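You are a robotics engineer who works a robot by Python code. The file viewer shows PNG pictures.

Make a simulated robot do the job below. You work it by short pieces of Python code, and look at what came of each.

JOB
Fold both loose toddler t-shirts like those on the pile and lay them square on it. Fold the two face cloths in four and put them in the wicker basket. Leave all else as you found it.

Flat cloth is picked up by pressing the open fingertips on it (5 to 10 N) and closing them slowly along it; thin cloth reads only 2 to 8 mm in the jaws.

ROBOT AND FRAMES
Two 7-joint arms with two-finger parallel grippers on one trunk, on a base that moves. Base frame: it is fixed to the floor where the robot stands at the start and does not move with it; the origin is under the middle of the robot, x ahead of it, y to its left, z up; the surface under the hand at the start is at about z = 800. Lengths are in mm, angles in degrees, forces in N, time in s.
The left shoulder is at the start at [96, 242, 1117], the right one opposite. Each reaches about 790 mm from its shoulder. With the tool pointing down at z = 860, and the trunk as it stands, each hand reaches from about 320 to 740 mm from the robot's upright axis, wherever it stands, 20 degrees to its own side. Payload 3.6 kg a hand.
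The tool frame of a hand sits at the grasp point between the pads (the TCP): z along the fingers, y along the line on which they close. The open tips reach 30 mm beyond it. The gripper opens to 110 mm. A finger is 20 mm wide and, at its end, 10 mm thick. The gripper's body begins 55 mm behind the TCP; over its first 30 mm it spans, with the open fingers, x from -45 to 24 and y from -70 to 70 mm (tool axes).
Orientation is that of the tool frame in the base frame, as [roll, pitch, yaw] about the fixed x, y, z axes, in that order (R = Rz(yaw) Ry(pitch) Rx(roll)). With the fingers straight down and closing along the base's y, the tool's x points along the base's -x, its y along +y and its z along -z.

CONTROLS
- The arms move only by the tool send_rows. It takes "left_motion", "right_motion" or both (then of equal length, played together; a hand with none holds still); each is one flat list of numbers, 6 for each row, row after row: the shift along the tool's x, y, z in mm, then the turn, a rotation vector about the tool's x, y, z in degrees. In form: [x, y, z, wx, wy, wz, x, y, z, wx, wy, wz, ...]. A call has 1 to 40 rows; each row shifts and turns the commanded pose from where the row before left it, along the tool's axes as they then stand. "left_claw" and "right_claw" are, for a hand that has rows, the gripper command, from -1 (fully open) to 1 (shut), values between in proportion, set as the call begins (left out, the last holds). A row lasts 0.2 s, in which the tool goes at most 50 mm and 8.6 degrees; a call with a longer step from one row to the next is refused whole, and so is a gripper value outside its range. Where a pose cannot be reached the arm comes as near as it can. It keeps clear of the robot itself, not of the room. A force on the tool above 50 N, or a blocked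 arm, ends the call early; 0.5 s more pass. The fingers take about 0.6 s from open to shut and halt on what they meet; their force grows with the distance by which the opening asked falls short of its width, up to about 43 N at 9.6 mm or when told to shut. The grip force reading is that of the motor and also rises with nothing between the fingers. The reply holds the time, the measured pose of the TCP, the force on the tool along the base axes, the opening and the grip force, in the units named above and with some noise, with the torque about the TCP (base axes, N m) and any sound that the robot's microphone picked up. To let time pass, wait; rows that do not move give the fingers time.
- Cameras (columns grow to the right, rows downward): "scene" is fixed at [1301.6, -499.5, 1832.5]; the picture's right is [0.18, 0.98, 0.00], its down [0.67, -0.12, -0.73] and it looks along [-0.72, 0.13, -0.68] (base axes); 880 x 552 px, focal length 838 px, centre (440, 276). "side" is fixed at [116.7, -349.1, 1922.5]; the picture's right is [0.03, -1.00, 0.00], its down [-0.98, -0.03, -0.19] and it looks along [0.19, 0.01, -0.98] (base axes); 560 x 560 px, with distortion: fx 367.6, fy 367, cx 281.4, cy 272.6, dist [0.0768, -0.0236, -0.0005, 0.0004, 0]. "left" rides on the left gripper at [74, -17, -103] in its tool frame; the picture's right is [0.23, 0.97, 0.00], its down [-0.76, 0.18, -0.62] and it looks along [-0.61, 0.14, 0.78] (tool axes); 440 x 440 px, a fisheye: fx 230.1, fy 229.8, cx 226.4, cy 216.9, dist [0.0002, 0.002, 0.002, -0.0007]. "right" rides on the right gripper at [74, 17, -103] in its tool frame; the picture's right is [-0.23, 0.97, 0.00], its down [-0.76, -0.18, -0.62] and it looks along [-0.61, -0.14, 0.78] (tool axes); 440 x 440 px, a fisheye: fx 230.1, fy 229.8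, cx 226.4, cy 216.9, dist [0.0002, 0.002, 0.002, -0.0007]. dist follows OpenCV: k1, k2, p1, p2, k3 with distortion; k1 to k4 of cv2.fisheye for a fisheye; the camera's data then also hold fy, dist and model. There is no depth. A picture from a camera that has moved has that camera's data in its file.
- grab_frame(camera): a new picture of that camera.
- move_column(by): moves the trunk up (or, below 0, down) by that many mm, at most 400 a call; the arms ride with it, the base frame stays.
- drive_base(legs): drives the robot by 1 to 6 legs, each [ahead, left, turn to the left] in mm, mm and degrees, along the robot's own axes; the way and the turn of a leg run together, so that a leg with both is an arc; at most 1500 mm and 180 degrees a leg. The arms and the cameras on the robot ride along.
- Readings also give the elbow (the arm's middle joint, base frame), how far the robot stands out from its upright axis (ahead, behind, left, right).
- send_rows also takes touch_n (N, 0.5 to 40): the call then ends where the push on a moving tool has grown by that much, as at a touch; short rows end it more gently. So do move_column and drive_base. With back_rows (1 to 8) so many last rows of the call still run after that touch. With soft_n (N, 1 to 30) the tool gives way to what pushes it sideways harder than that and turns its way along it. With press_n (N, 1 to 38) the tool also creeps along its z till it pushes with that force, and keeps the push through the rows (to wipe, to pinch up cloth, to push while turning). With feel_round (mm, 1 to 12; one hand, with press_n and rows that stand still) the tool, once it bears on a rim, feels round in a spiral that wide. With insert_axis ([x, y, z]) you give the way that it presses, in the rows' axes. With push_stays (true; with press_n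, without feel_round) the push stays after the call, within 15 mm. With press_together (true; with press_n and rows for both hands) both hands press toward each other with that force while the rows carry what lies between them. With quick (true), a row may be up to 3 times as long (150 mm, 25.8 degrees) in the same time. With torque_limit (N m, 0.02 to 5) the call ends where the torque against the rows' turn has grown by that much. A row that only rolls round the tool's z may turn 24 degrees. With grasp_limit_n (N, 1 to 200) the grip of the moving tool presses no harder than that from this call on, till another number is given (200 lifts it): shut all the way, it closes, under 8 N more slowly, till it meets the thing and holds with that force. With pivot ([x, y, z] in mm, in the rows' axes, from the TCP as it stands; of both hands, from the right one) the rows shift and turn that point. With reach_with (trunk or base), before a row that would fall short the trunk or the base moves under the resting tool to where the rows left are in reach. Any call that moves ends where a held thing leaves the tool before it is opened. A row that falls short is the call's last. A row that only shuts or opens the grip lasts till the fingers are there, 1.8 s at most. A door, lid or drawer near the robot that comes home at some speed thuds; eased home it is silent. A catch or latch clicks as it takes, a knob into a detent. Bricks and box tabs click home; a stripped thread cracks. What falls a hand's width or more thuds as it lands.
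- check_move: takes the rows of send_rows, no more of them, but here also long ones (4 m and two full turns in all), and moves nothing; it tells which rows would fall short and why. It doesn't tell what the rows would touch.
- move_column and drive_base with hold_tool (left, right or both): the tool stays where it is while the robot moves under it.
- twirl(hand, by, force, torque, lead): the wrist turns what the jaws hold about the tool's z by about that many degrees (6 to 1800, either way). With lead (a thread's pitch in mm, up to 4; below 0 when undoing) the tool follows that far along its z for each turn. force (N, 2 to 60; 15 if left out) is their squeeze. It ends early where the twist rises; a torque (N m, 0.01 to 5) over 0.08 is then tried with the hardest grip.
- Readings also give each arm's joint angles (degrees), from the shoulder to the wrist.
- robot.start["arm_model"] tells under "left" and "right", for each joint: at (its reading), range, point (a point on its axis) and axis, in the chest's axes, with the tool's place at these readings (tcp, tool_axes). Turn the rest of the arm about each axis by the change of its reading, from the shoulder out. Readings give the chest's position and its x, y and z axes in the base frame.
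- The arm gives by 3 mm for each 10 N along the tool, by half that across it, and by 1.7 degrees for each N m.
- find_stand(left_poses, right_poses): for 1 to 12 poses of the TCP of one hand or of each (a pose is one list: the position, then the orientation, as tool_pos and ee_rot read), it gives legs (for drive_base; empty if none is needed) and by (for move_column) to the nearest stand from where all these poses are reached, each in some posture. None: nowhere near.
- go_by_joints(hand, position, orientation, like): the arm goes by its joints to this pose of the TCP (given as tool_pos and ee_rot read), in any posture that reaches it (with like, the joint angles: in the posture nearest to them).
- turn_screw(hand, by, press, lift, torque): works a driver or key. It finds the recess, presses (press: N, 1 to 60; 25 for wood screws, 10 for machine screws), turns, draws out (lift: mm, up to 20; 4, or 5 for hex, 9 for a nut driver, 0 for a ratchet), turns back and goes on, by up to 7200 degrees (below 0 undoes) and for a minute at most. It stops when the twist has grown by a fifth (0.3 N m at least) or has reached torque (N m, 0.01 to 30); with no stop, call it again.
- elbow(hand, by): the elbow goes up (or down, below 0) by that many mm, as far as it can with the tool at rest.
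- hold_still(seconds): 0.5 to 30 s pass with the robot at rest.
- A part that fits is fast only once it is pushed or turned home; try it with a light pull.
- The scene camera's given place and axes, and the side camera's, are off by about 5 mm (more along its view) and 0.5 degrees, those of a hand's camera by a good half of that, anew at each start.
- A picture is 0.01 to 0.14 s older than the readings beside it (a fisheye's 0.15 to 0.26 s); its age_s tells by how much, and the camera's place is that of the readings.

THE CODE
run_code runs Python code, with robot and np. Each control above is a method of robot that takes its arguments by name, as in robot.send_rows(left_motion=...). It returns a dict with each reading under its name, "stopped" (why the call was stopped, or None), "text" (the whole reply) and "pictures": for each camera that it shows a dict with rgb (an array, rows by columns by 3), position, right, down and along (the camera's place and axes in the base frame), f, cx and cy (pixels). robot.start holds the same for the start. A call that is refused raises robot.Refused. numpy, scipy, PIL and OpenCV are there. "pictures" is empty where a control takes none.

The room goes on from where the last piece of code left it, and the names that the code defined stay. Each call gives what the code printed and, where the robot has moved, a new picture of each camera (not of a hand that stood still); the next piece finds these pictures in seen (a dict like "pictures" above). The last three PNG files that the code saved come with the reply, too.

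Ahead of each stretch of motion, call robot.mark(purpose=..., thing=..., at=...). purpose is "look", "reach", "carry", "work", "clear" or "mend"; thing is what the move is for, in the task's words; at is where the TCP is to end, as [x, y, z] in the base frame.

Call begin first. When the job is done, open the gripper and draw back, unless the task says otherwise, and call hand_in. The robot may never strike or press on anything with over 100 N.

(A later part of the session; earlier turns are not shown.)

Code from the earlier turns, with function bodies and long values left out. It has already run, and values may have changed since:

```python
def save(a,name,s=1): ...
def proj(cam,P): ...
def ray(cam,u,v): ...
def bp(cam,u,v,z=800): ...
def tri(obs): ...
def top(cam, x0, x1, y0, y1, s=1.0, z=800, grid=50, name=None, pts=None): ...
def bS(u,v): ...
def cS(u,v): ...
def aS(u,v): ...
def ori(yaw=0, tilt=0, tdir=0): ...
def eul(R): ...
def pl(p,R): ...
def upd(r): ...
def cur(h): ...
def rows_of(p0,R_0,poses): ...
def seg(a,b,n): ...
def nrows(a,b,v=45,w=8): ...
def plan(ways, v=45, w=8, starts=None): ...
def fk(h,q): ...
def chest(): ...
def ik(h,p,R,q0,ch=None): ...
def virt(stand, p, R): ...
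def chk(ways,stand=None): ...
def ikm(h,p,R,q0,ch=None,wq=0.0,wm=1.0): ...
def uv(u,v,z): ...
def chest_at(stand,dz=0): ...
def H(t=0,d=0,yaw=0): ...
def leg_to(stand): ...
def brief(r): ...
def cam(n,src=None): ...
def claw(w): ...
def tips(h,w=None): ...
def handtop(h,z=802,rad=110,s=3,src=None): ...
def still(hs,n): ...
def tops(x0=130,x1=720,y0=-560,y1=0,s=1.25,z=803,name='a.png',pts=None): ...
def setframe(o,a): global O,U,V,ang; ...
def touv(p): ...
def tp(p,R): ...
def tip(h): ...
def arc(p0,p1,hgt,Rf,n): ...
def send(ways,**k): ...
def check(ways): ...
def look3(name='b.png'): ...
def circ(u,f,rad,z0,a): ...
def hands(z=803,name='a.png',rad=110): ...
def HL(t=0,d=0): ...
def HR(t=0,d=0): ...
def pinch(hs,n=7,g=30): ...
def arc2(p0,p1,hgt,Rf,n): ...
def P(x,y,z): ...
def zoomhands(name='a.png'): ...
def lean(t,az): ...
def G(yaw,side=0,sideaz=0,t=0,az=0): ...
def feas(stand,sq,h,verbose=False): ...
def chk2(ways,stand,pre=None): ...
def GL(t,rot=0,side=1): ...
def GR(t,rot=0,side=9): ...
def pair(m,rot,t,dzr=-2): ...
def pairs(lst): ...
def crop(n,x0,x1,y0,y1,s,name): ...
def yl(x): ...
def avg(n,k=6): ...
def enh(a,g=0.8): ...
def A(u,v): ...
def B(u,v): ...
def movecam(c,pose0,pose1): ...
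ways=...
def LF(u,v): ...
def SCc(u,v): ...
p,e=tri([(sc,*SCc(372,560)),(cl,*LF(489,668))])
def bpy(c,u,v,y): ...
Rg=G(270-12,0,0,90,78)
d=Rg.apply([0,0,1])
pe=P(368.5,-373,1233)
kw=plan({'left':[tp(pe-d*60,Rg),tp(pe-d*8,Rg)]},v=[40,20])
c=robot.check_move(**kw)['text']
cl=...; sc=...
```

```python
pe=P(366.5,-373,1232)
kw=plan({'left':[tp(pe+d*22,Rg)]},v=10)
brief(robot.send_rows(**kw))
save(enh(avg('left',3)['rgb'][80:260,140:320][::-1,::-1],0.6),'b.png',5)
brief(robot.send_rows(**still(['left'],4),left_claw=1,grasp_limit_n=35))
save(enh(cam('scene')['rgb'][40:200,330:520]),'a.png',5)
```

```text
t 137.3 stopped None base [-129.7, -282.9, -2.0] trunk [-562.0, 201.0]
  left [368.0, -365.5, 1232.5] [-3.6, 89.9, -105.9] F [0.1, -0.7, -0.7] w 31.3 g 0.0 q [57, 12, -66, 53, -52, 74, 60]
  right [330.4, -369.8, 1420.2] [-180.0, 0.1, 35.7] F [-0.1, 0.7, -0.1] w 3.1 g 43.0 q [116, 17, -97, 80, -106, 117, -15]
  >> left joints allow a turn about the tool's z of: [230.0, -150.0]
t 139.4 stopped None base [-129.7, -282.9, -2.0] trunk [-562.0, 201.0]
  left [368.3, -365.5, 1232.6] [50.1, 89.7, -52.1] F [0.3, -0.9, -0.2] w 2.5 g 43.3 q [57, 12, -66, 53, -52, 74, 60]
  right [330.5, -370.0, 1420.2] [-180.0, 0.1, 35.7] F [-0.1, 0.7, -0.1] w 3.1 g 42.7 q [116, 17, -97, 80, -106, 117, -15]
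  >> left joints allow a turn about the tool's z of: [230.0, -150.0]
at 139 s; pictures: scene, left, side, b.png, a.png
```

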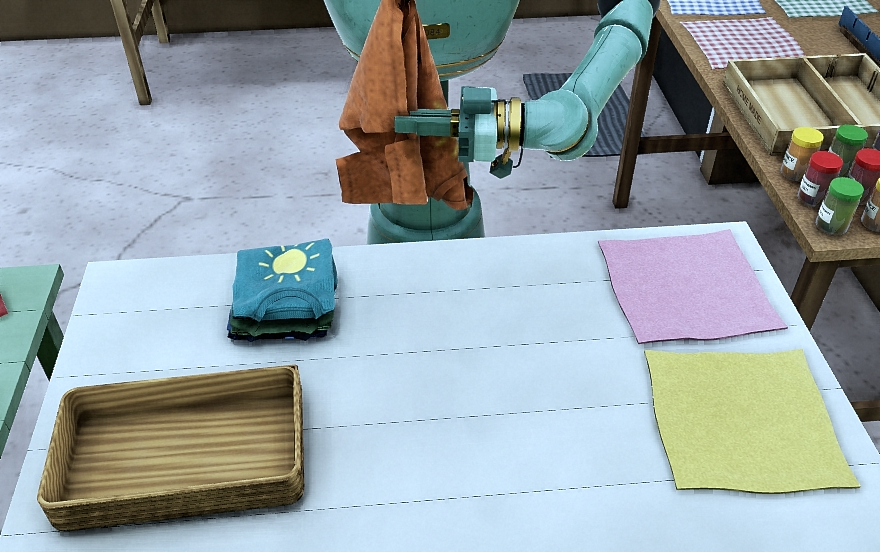

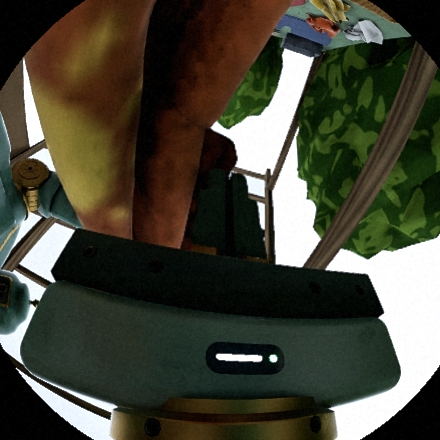

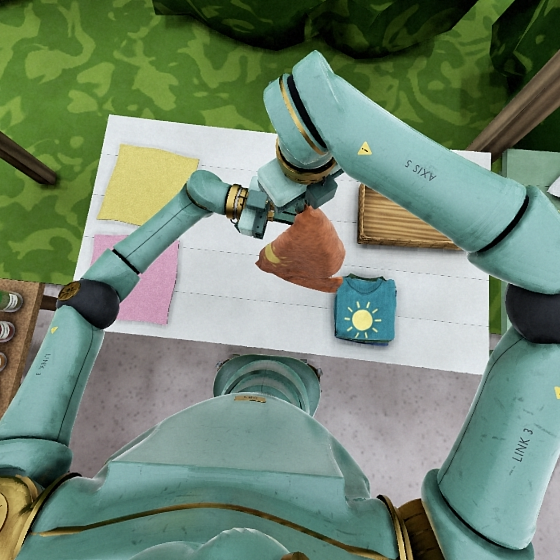

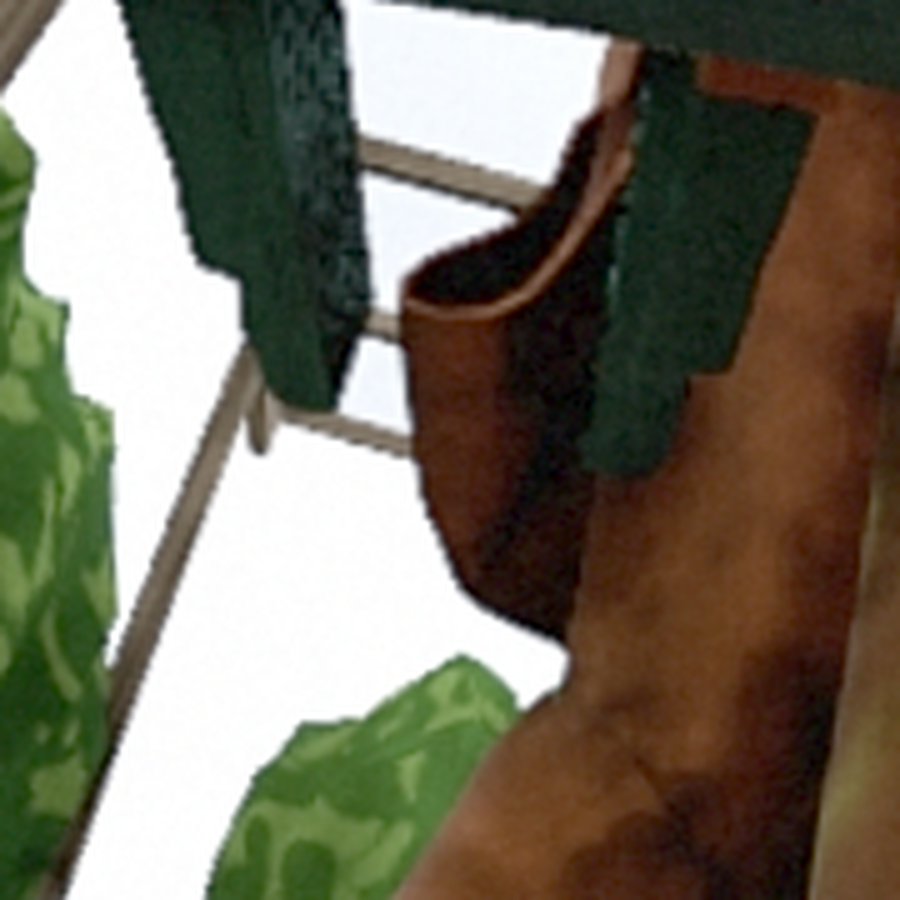

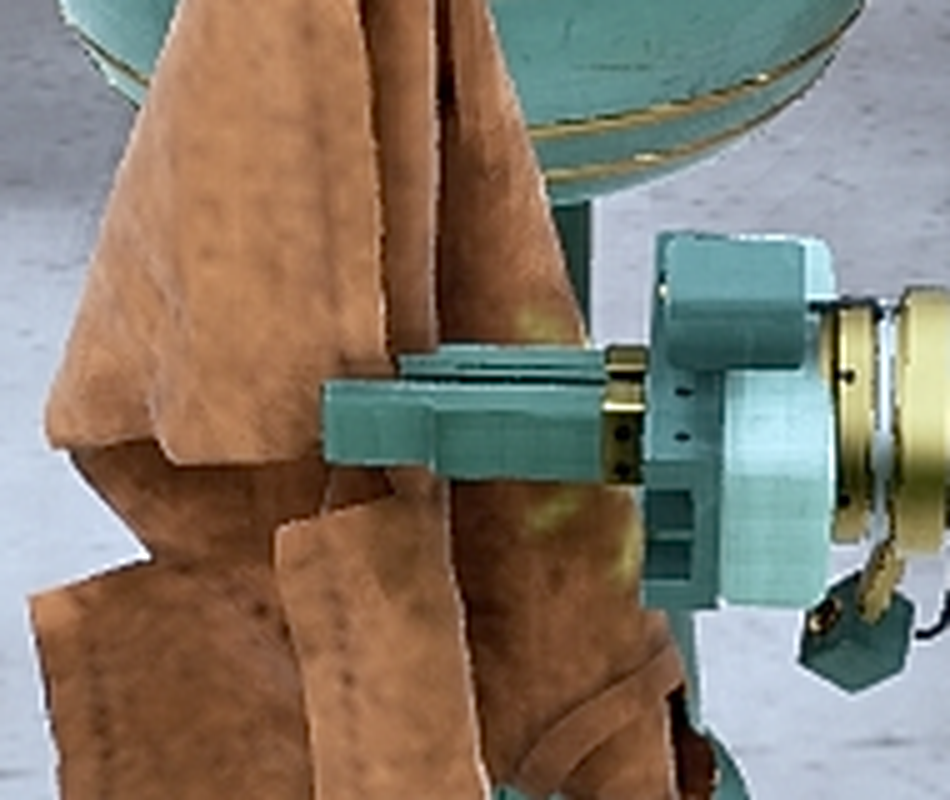

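```python
robot.mark(purpose='work',thing='orange t-shirt, spread it by the hem',at=[375,-170,1350])
tR=tip('right'); tL=tip('left'); print(tL-tR)
wl=[];wr=[]; n=18
for k in range(1,n+1):
    s=k/n; pr=tR+(P(365,-380,1320)-tR)*s
    a=np.radians(-8+98*s); rad=160+32*s
    pl_=pr+[(tL-tR)[0]*(1-s)+18*s+10*np.sin(np.pi*s),rad*np.sin(a),-rad*np.cos(a)]
    wr.append(tp(pr,ori(-144+139*s))); wl.append(tp(pl_,G(258+7*s,0,0,90-65*s,78+7*s)))
ways={'left':wl,'right':wr}; c=check(ways); print(c)
if c.startswith('every'):
    send(ways); brief(robot.hold_still(seconds=1)); save(enh(avg('scene',3)['rgb'][0:300,270:640]),'a.png',3.4)
```

```text
[  31.50261464  -24.79171455 -157.49928748]
every row is in reach
t 143.5 stopped None base [-129.8, -282.9, -2.0] trunk [-562.0, 201.0]
  left [382.3, -176.4, 1347.4] [-179.9, 24.7, 85.2] F [-0.3, -4.5, -0.6] w 2.5 g 42.5 q [103, 35, -96, 82, -89, 90, 106]
  right [364.5, -379.2, 1350.3] [179.5, -0.1, 175.7] F [0.3, 4.9, 0.4] w 3.4 g 43.4 q [112, 16, -106, 77, -99, 103, -153]
  >> left joints allow a turn about the tool's z of: [270.0, -60.0] | right joints allow a turn about the tool's z of: [350.0, -20.0]
t 144.5 stopped None base [-129.7, -282.9, -2.0] trunk [-562.0, 201.0]
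  left [382.8, -176.1, 1347.5] [-179.9, 24.6, 85.2] F [-0.6, -4.4, -1.1] w 2.5 g 43.1 q [103, 35, -96, 82, -89, 90, 106]
  right [365.2, -378.8, 1349.9] [179.7, -0.2, 175.5] F [0.3, 5.2, 0.6] w 3.4 g 43.2 q [112, 16, -107, 76, -99, 103, -153]
at 145 s; pictures: scene, right, left, side, a.png
```

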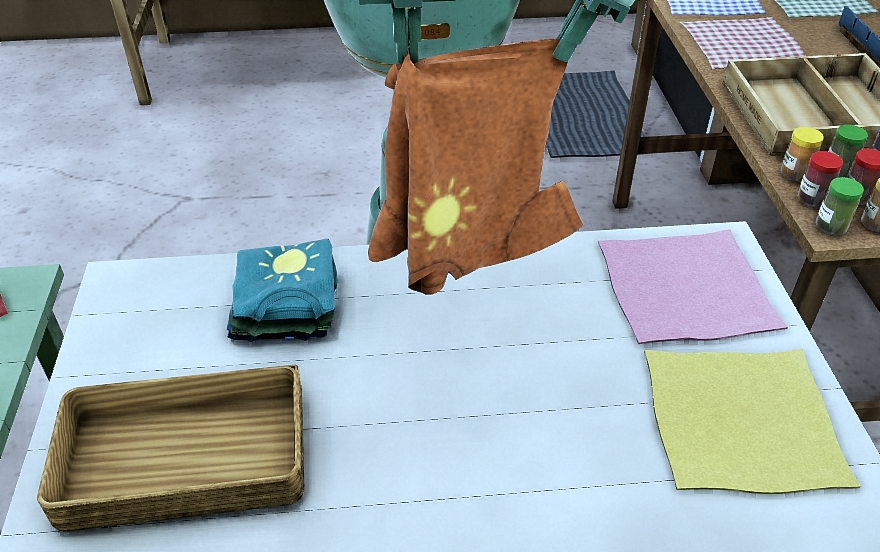

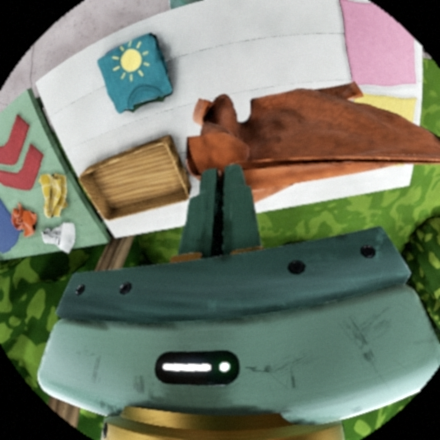

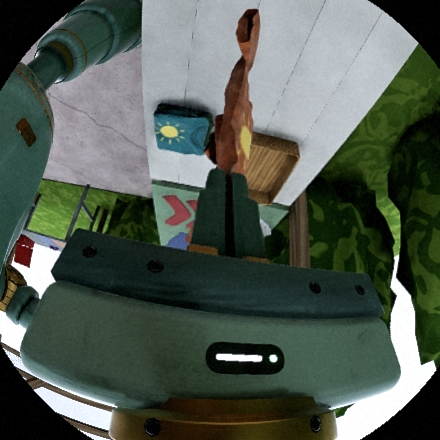

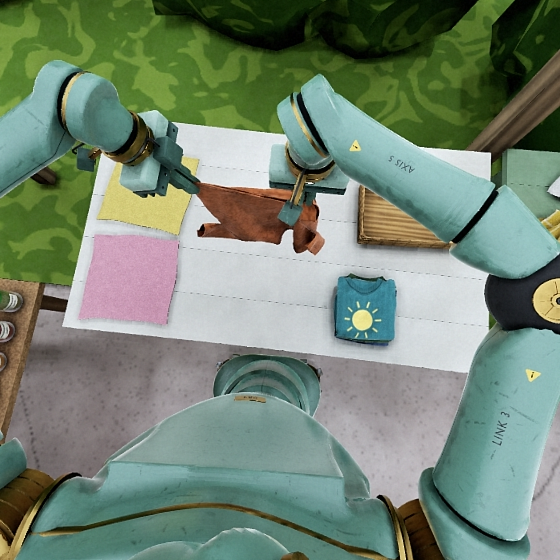

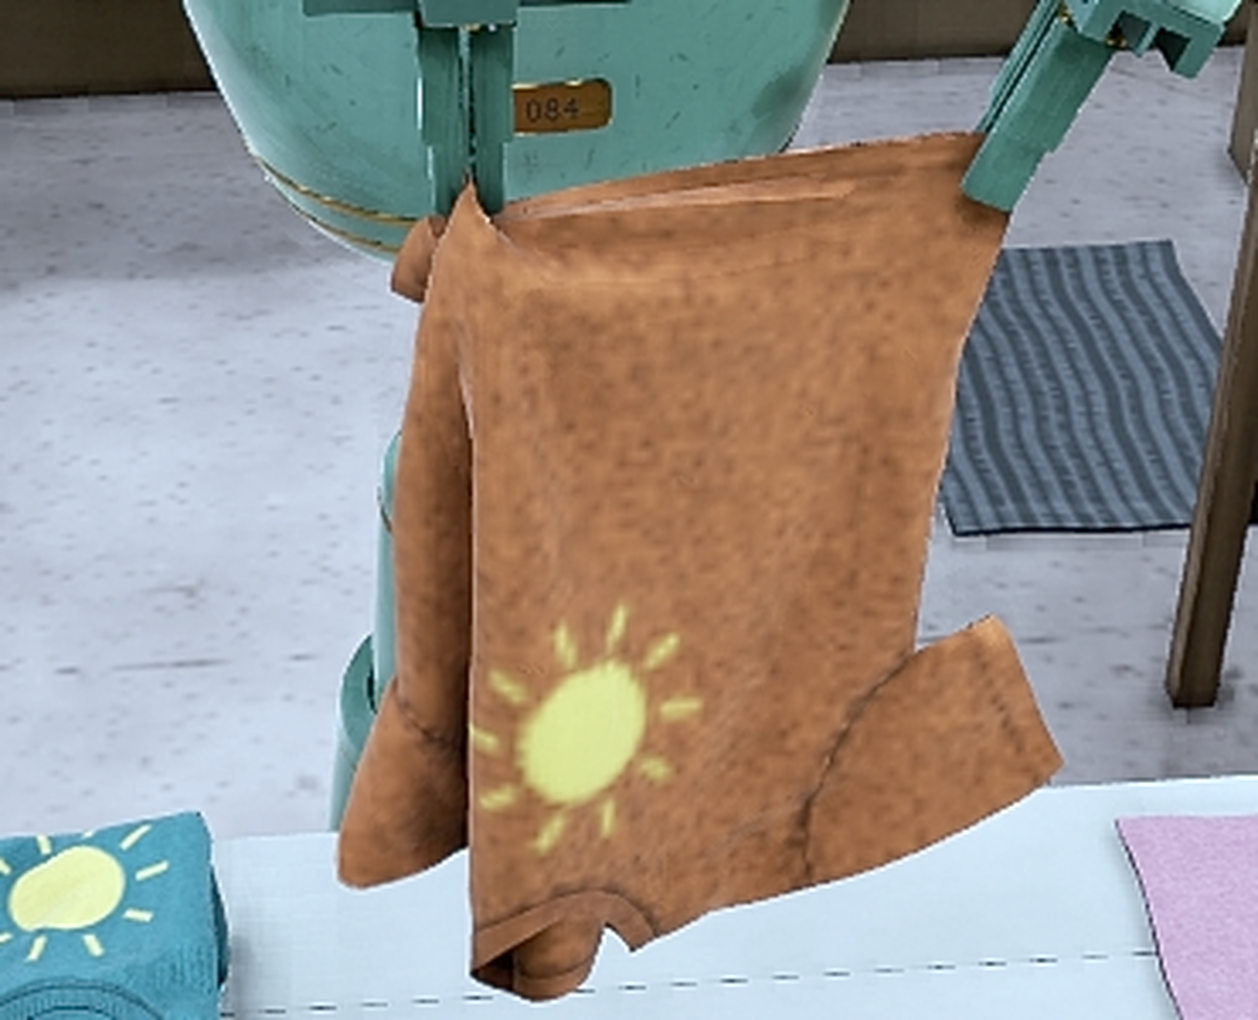

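```python
sd=avg('side',6); cr=avg('right',6); sc=avg('scene',4)
save(enh(cr['rgb'][60:230,160:440],0.7),'a.png',4.6); save(enh(sd['rgb'][165:270,180:345]),'b.png',8); save(enh(sc['rgb'][30:150,360:470],0.7),'c.png',8)
def bpx(c,u,v,x):
    w=ray(c,u,v); return c['position']+w*(x-c['position'][0])/w[0]
def CC(u,v): return (270+(u+.5)/3.4-.5,(v+.5)/3.4-.5)
for n,q in [('L hem',(985,135)),('armpit',(912,652)),('cuff1',(993,618)),('cuff2',(1062,768)),('shoulder',(806,885)),('neck R',(635,950)),('sun',(583,730)),('neck front',(575,890))]:
    print(n,bpx(sc,*CC(*q),380).round())
```

```text
L hem [ 380. -191. 1339.]
armpit [ 380. -200. 1103.]
cuff1 [ 380. -166. 1117.]
cuff2 [ 380. -125. 1029.]
shoulder [ 380. -239.  978.]
neck R [ 380. -317.  950.]
sun [ 380. -341. 1081.]
neck front [ 380. -344.  991.]
at 147 s; pictures: a.png, b.png, c.png
```

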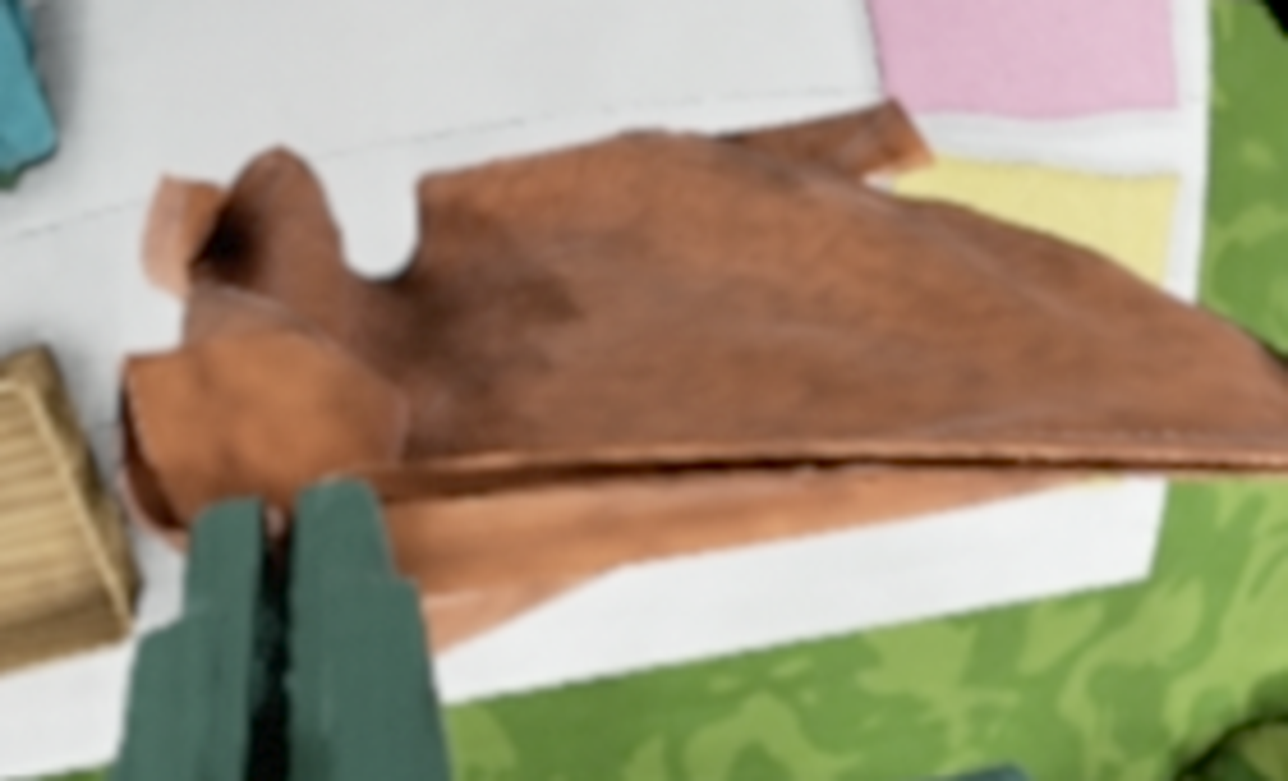

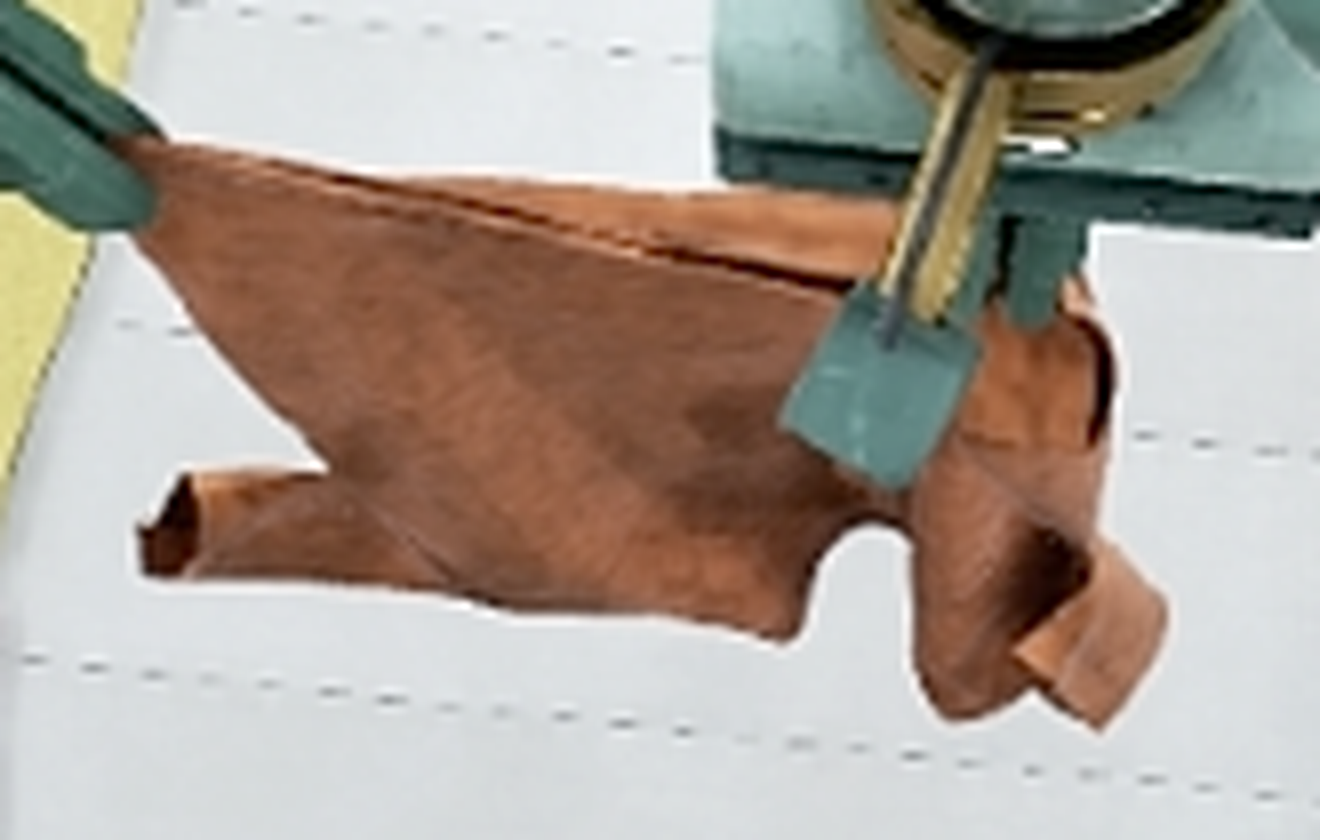

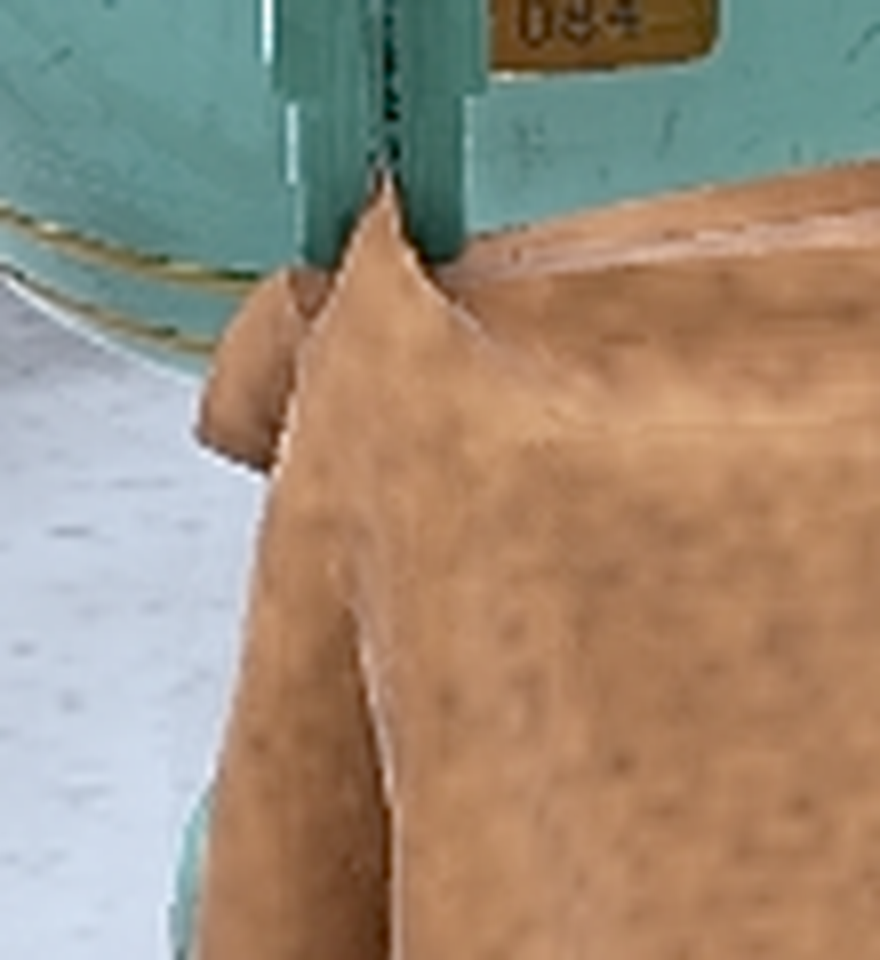

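```python
robot.mark(purpose='mend',thing='orange t-shirt, take the true hem corner',at=[395,-330,1160])
tL=tip('left'); tR=tip('right'); wl=[];wr=[]; n=14
for k in range(1,n+1):
    s=k/n; pl_=tL+(P(370,-225,1345)-tL)*s
    a=np.radians(90-70*s); rad=186-6*min(1,3*s)
    pr=pl_+[-18+38*s,-rad*np.sin(a),-rad*np.cos(a)]
    wl.append(tp(pl_,G(265,0,0,25-30*s,85))); wr.append(tp(pr,G(-5-85*s,0,0,72*s,-90)))
ways={'left':wl,'right':wr}; c=check(ways); print(c)
if c.startswith('every'):
    send(ways)
    t=tip('right'); R=cur('right')[1]
    kw=plan({'right':[tp(t+[0,-6,0],R),tp(t+[0,-30,0],R),tp(t+[-10,-125,-70],G(-90,0,0,85,-90))]},v=[6,15,40]); print(robot.check_move(**kw)['text'])
    brief(robot.send_rows(**kw,right_claw=claw(36))); robot.hold_still(seconds=1.5)
    sd=avg('side',4); cr=avg('right',4); sc=avg('scene',4)
    save(enh(sc['rgb'][20:360,380:640]),'a.png',3.3); save(enh(cr['rgb'][0:290,90:370],0.6),'b.png',3.6); save(enh(sd['rgb'][150:290,160:340]),'c.png',6)
```

```text
every row is in reach
t 150.3 stopped None base [-129.7, -282.9, -2.0] trunk [-562.0, 201.0]
  left [370.6, -226.5, 1374.8] [179.7, -4.7, 84.9] F [1.4, -1.2, -7.0] w 2.5 g 42.9 q [116, 13, -109, 74, -100, 108, 108]
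  right [390.7, -316.9, 1186.8] [178.4, -72.1, 91.5] F [-4.0, 3.1, 6.6] w 3.1 g 43.1 q [59, 23, -70, 63, -62, 64, -105]
  >> left joints allow a turn about the tool's z of: [280.0, -60.0] | right joints allow a turn about the tool's z of: [320.0, -70.0]
every row is in reach
t 152.3 stopped None base [-129.7, -282.9, -2.0] trunk [-562.0, 201.0]
  left [370.1, -227.0, 1377.3] [179.7, -4.6, 84.8] F [0.1, -0.3, -1.1] w 2.5 g 42.6 q [117, 13, -109, 74, -100, 108, 108]
  right [378.8, -444.0, 1109.2] [-175.1, -84.7, 84.6] F [-3.3, 2.0, 0.8] w 36.3 g 0.1 q [52, 22, -67, 30, -58, 100, -147]
  >> right joints allow a turn about the tool's z of: [330.0, -20.0]
at 154 s; pictures: scene, right, left, side, a.png, b.png, c.png
```

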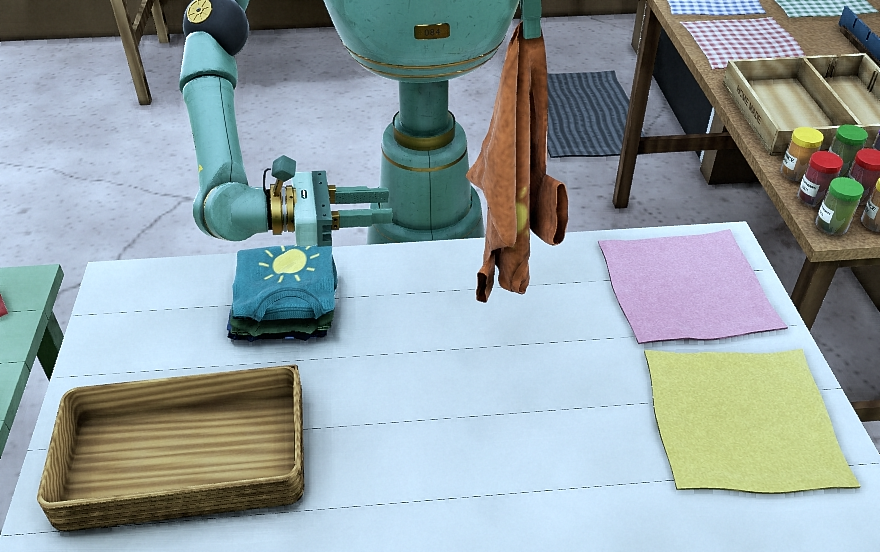

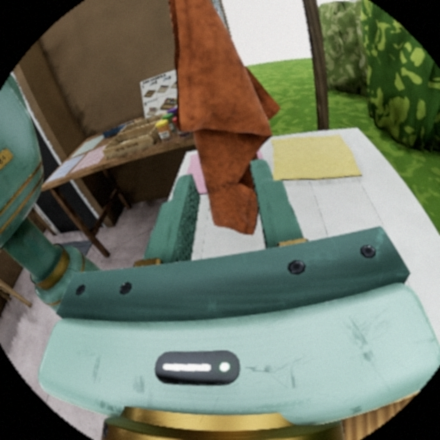

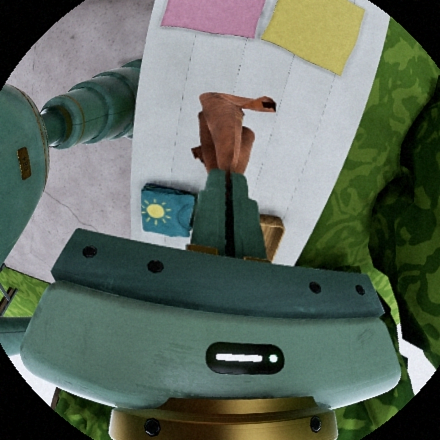

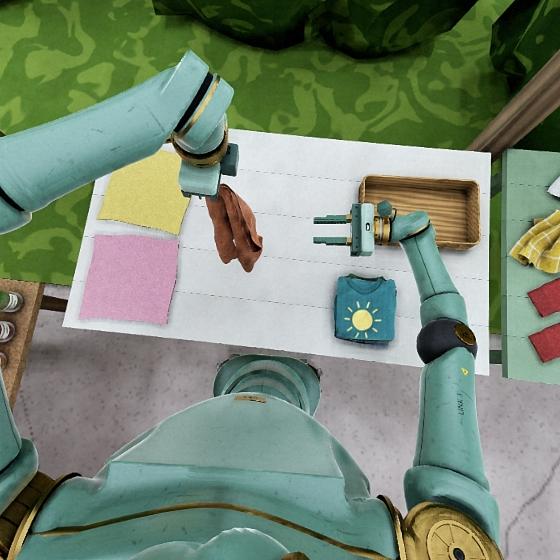

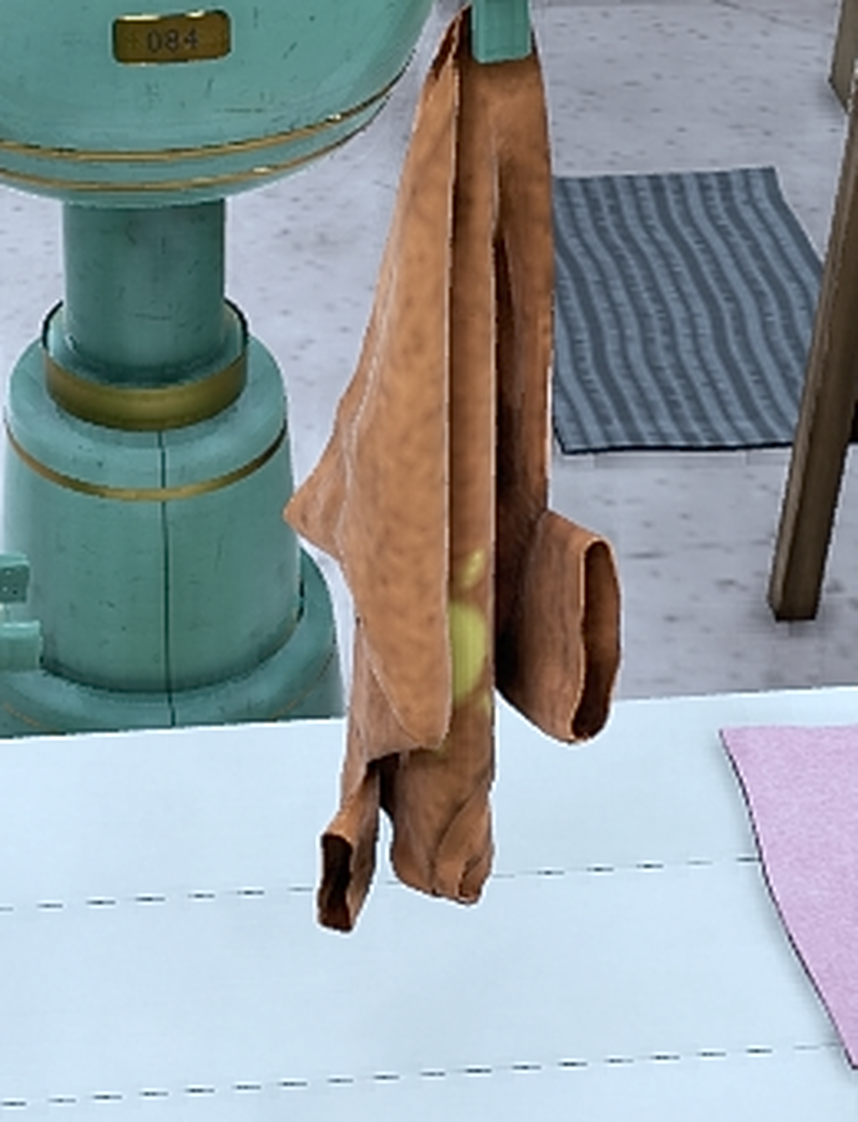

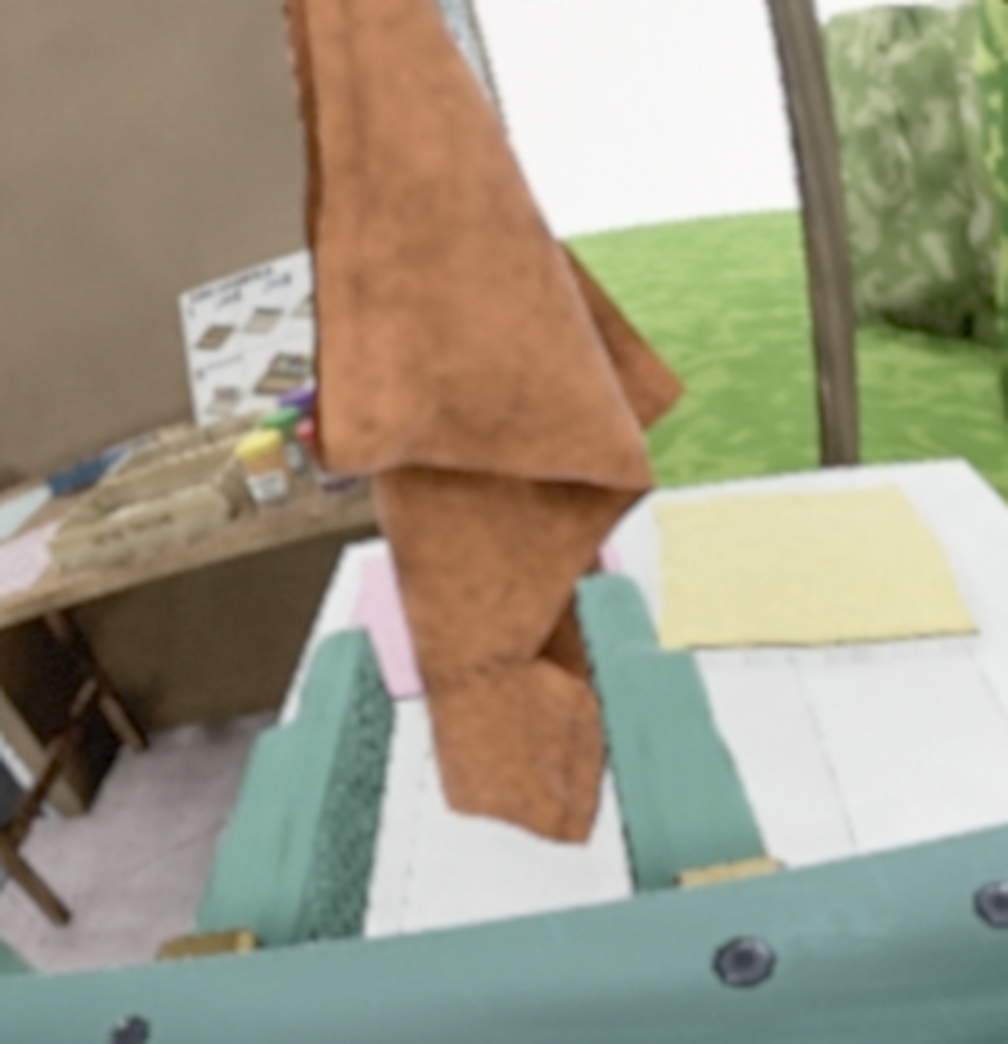

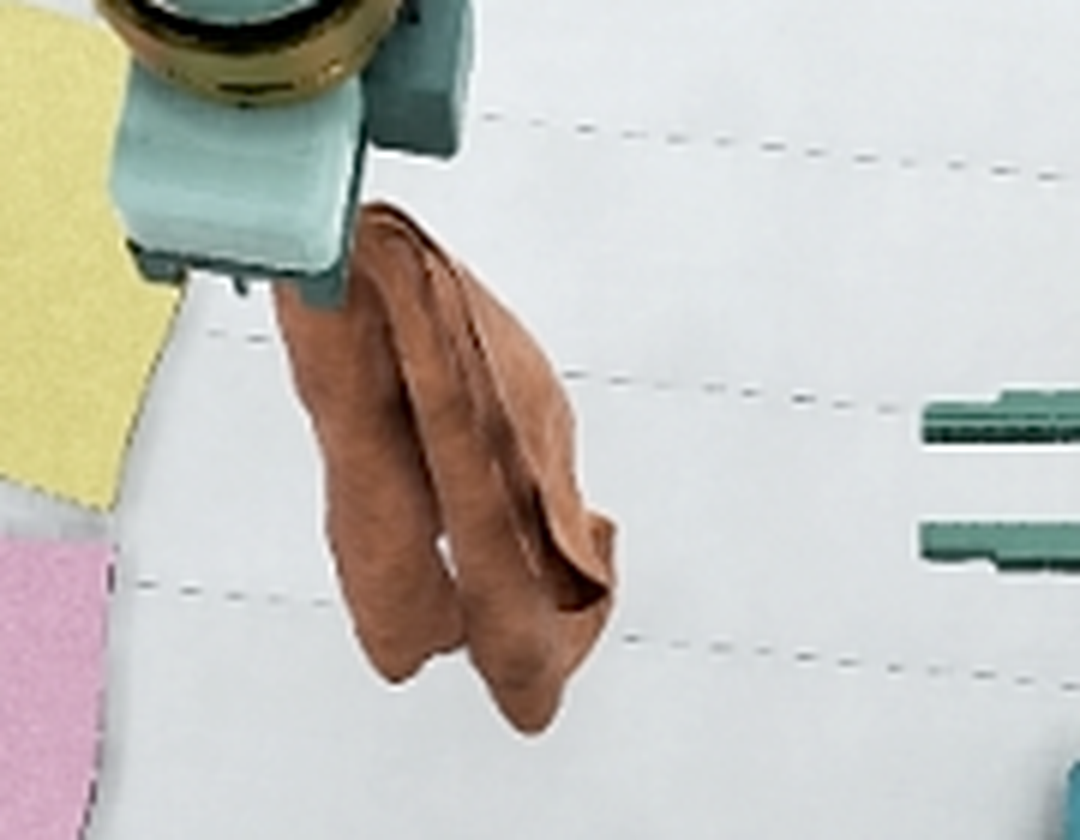

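```python
def Rr_(u,v): return (90+(u+.5)/3.6-.5,(v+.5)/3.6-.5)
def Sc_(u,v): return (380+(u+.5)/3.3-.5,20+(v+.5)/3.3-.5)
def Sd_(u,v): return (160+(u+.5)/6-.5,150+(v+.5)/6-.5)
print('corner',tri([(cr,*Rr_(325,470)),(sc,*Sc_(285,517)),(sd,*Sd_(608,594))]))
print('fold tip',tri([(cr,*Rr_(650,488)),(sc,*Sc_(440,748))]))
print('seam mid',tri([(cr,*Rr_(420,463)),(sc,*Sc_(340,562))]),tri([(cr,*Rr_(420,463)),(sd,*Sd_(585,512))]))
print('hem up',tri([(cr,*Rr_(318,300)),(sd,*Sd_(540,500))]))
print('cuff',tri([(cr,*Rr_(588,843)),(sc,*Sc_(340,932))]))
pc=tri([(cr,*Rr_(325,470)),(sc,*Sc_(285,517)),(sd,*Sd_(608,594))])[0]
save(top(sd,200,480,-380,-120,3.4,z=pc[2],pts=[pc]),'a.png'); print(tip('left'))
```

```text
corner (array([ 331.13569621, -295.36876505, 1107.95666839]), [1.4, 0.6, 1.0])
fold tip (array([ 433.67250643, -246.20416762, 1052.82517475]), [0.7, 0.7])
seam mid (array([ 354.91977545, -275.14641905, 1095.69466967]), [1.4, 1.4]) (array([ 361.82137653, -285.69026083, 1100.21519169]), [4.8, 4.8])
hem up (array([ 346.52495301, -274.28118052, 1159.59259415]), [6.0, 6.0])
cuff (array([ 379.01388436, -273.01238365,  892.11048119]), [0.0, 0.0])
[ 370.47448851 -224.61820359 1347.39704355]
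at 154 s; pictures: a.png
```

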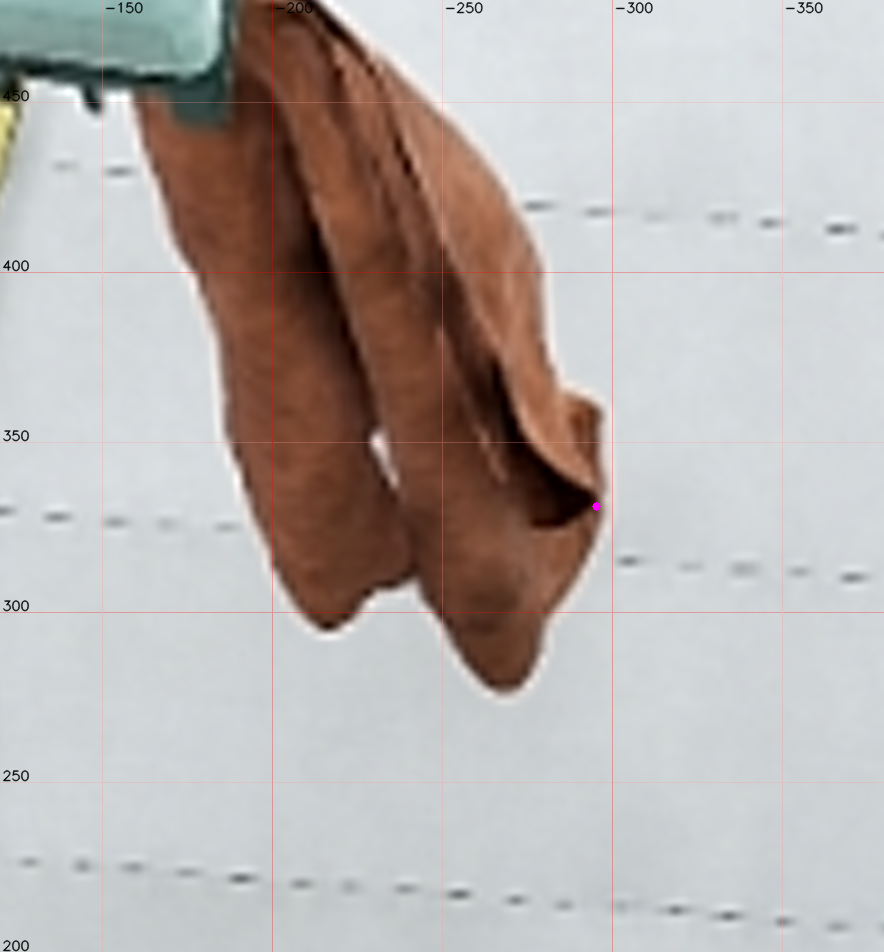

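```python
robot.mark(purpose='reach',thing='orange t-shirt, true hem corner',at=[323,-304,1112])
az=52
Rg=G(az-180,0,0,86,az-180); d=Rg.apply([0,0,1]); print(d,Rg.apply([1,0,0]))
pe=P(331,-295,1110)
kw=plan({'right':[tp(pe-d*60+[10,-20,0],G(-115,0,0,86,-115)),tp(pe-d*10,Rg)]},v=[40,22]); c=robot.check_move(**kw)['text'];print(c)
if c.startswith('every'):
    brief(robot.send_rows(**kw,right_claw=claw(42)))
    save(enh(avg('right',3)['rgb'][60:260,120:320],0.6),'b.png',4.5); save(enh(cam('scene')['rgb'][110:260,380:560]),'a.png',5)
    save(top(avg('side',3),240,420,-380,-200,4.4,z=1110,pts=tips('right')),'c.png')
```

```text
[ 0.61416175  0.7860912  -0.06975647] [0.04294637 0.05496885 0.99756405]
every row is in reach
t 155.8 stopped None base [-129.8, -282.9, -2.0] trunk [-562.0, 201.0]
  left [370.2, -226.7, 1377.2] [179.7, -4.6, 84.8] F [0.2, -0.2, -0.5] w 2.5 g 43.1 q [117, 13, -109, 74, -100, 108, 108]
  right [306.0, -326.3, 1112.8] [-178.5, -86.0, 50.6] F [-2.8, 1.8, 1.4] w 42.2 g 0.1 q [17, 30, -52, 96, -42, 8, -111]
  >> right joints allow a turn about the tool's z of: [360.0, -80.0]
at 156 s; pictures: scene, right, side, b.png, a.png, c.png
```

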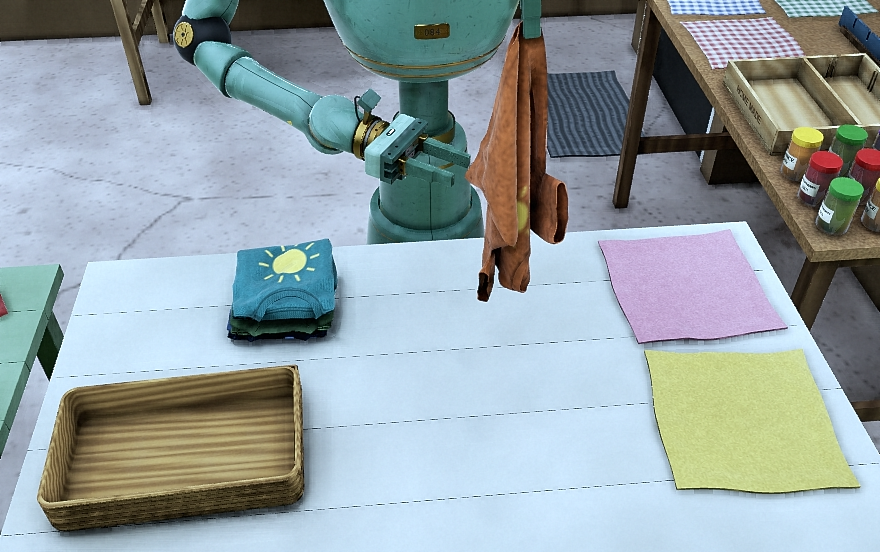

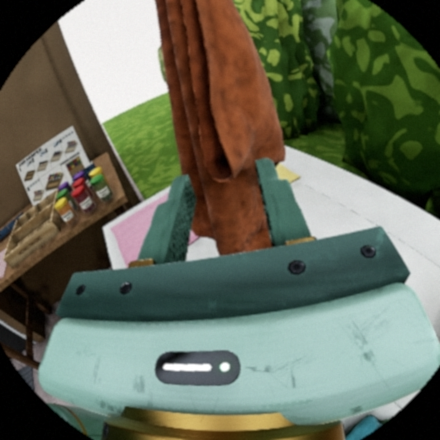

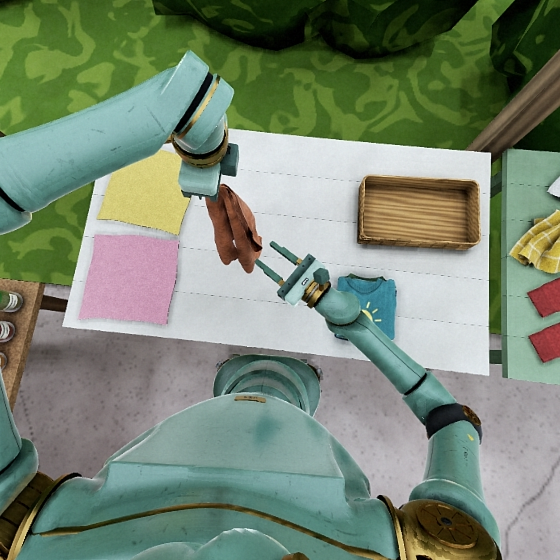

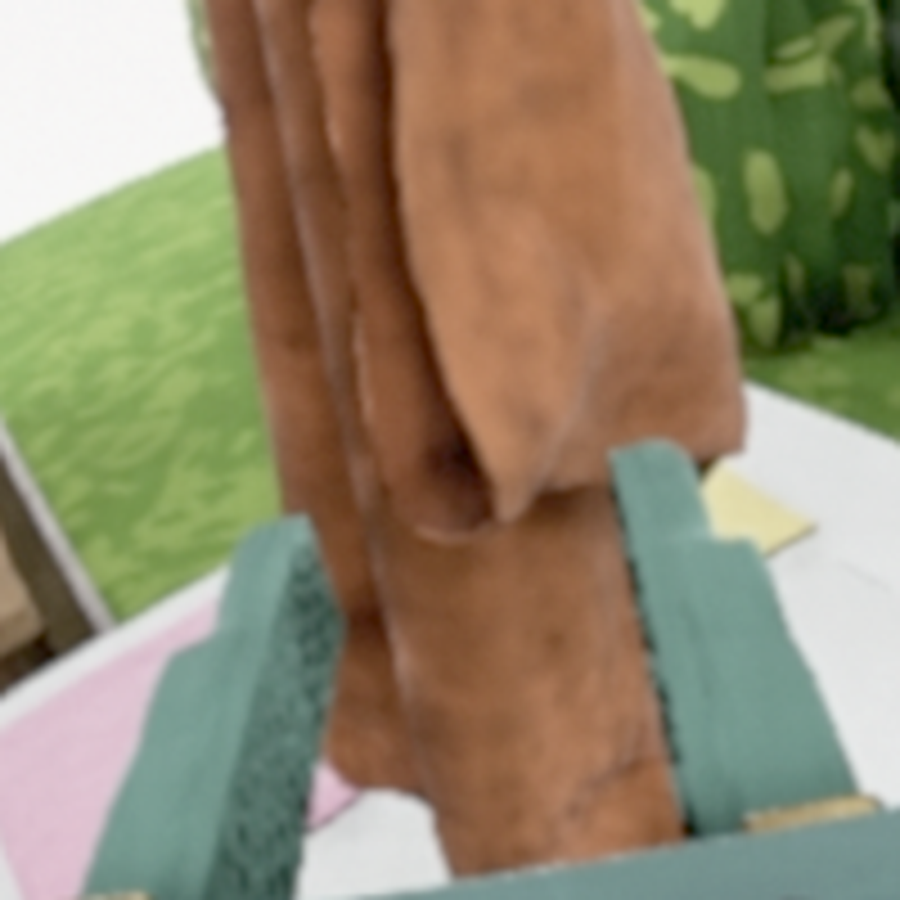

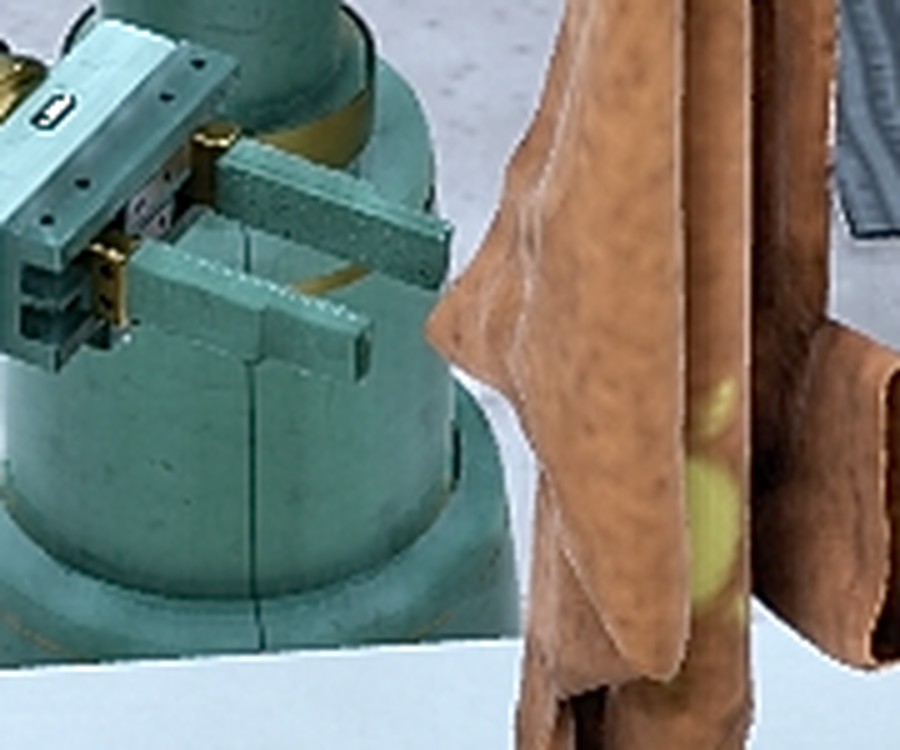

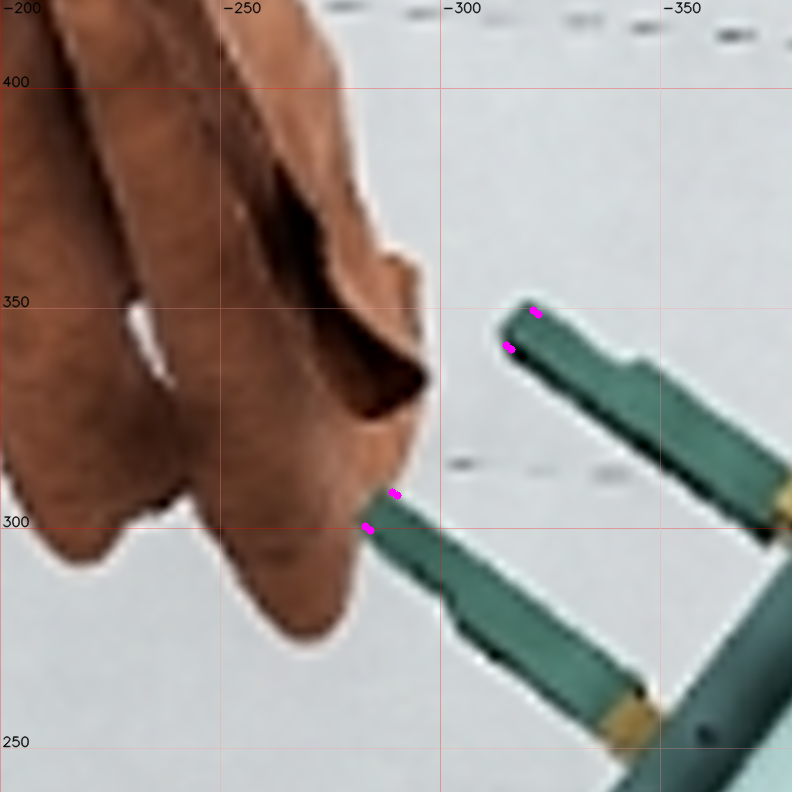

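```python
kw=plan({'right':[tp(pe+d*20+[1.5,-1,0],Rg)]},v=12)
upd(robot.send_rows(**kw))
save(enh(avg('right',3)['rgb'][60:260,120:320],0.6),'b.png',4.5)
brief(robot.send_rows(**still(['right'],4),right_claw=1,grasp_limit_n=35))
save(enh(avg('right',3)['rgb'][60:260,120:320],0.6),'a.png',4.5)
```

```text
t 159.1 stopped None base [-129.7, -282.9, -2.0] trunk [-562.0, 201.0]
  left [370.2, -227.1, 1377.2] [179.7, -4.6, 84.8] F [0.2, 0.2, -1.0] w 2.5 g 43.0 q [117, 13, -109, 74, -100, 108, 108]
  right [326.1, -304.6, 1110.1] [177.8, -86.1, 54.4] F [-2.8, 1.7, 1.4] w 2.5 g 43.3 q [21, 25, -53, 91, -43, 9, -111]
  >> right joints allow a turn about the tool's z of: [360.0, -80.0]
at 159 s; pictures: scene, right, side, b.png, a.png
```

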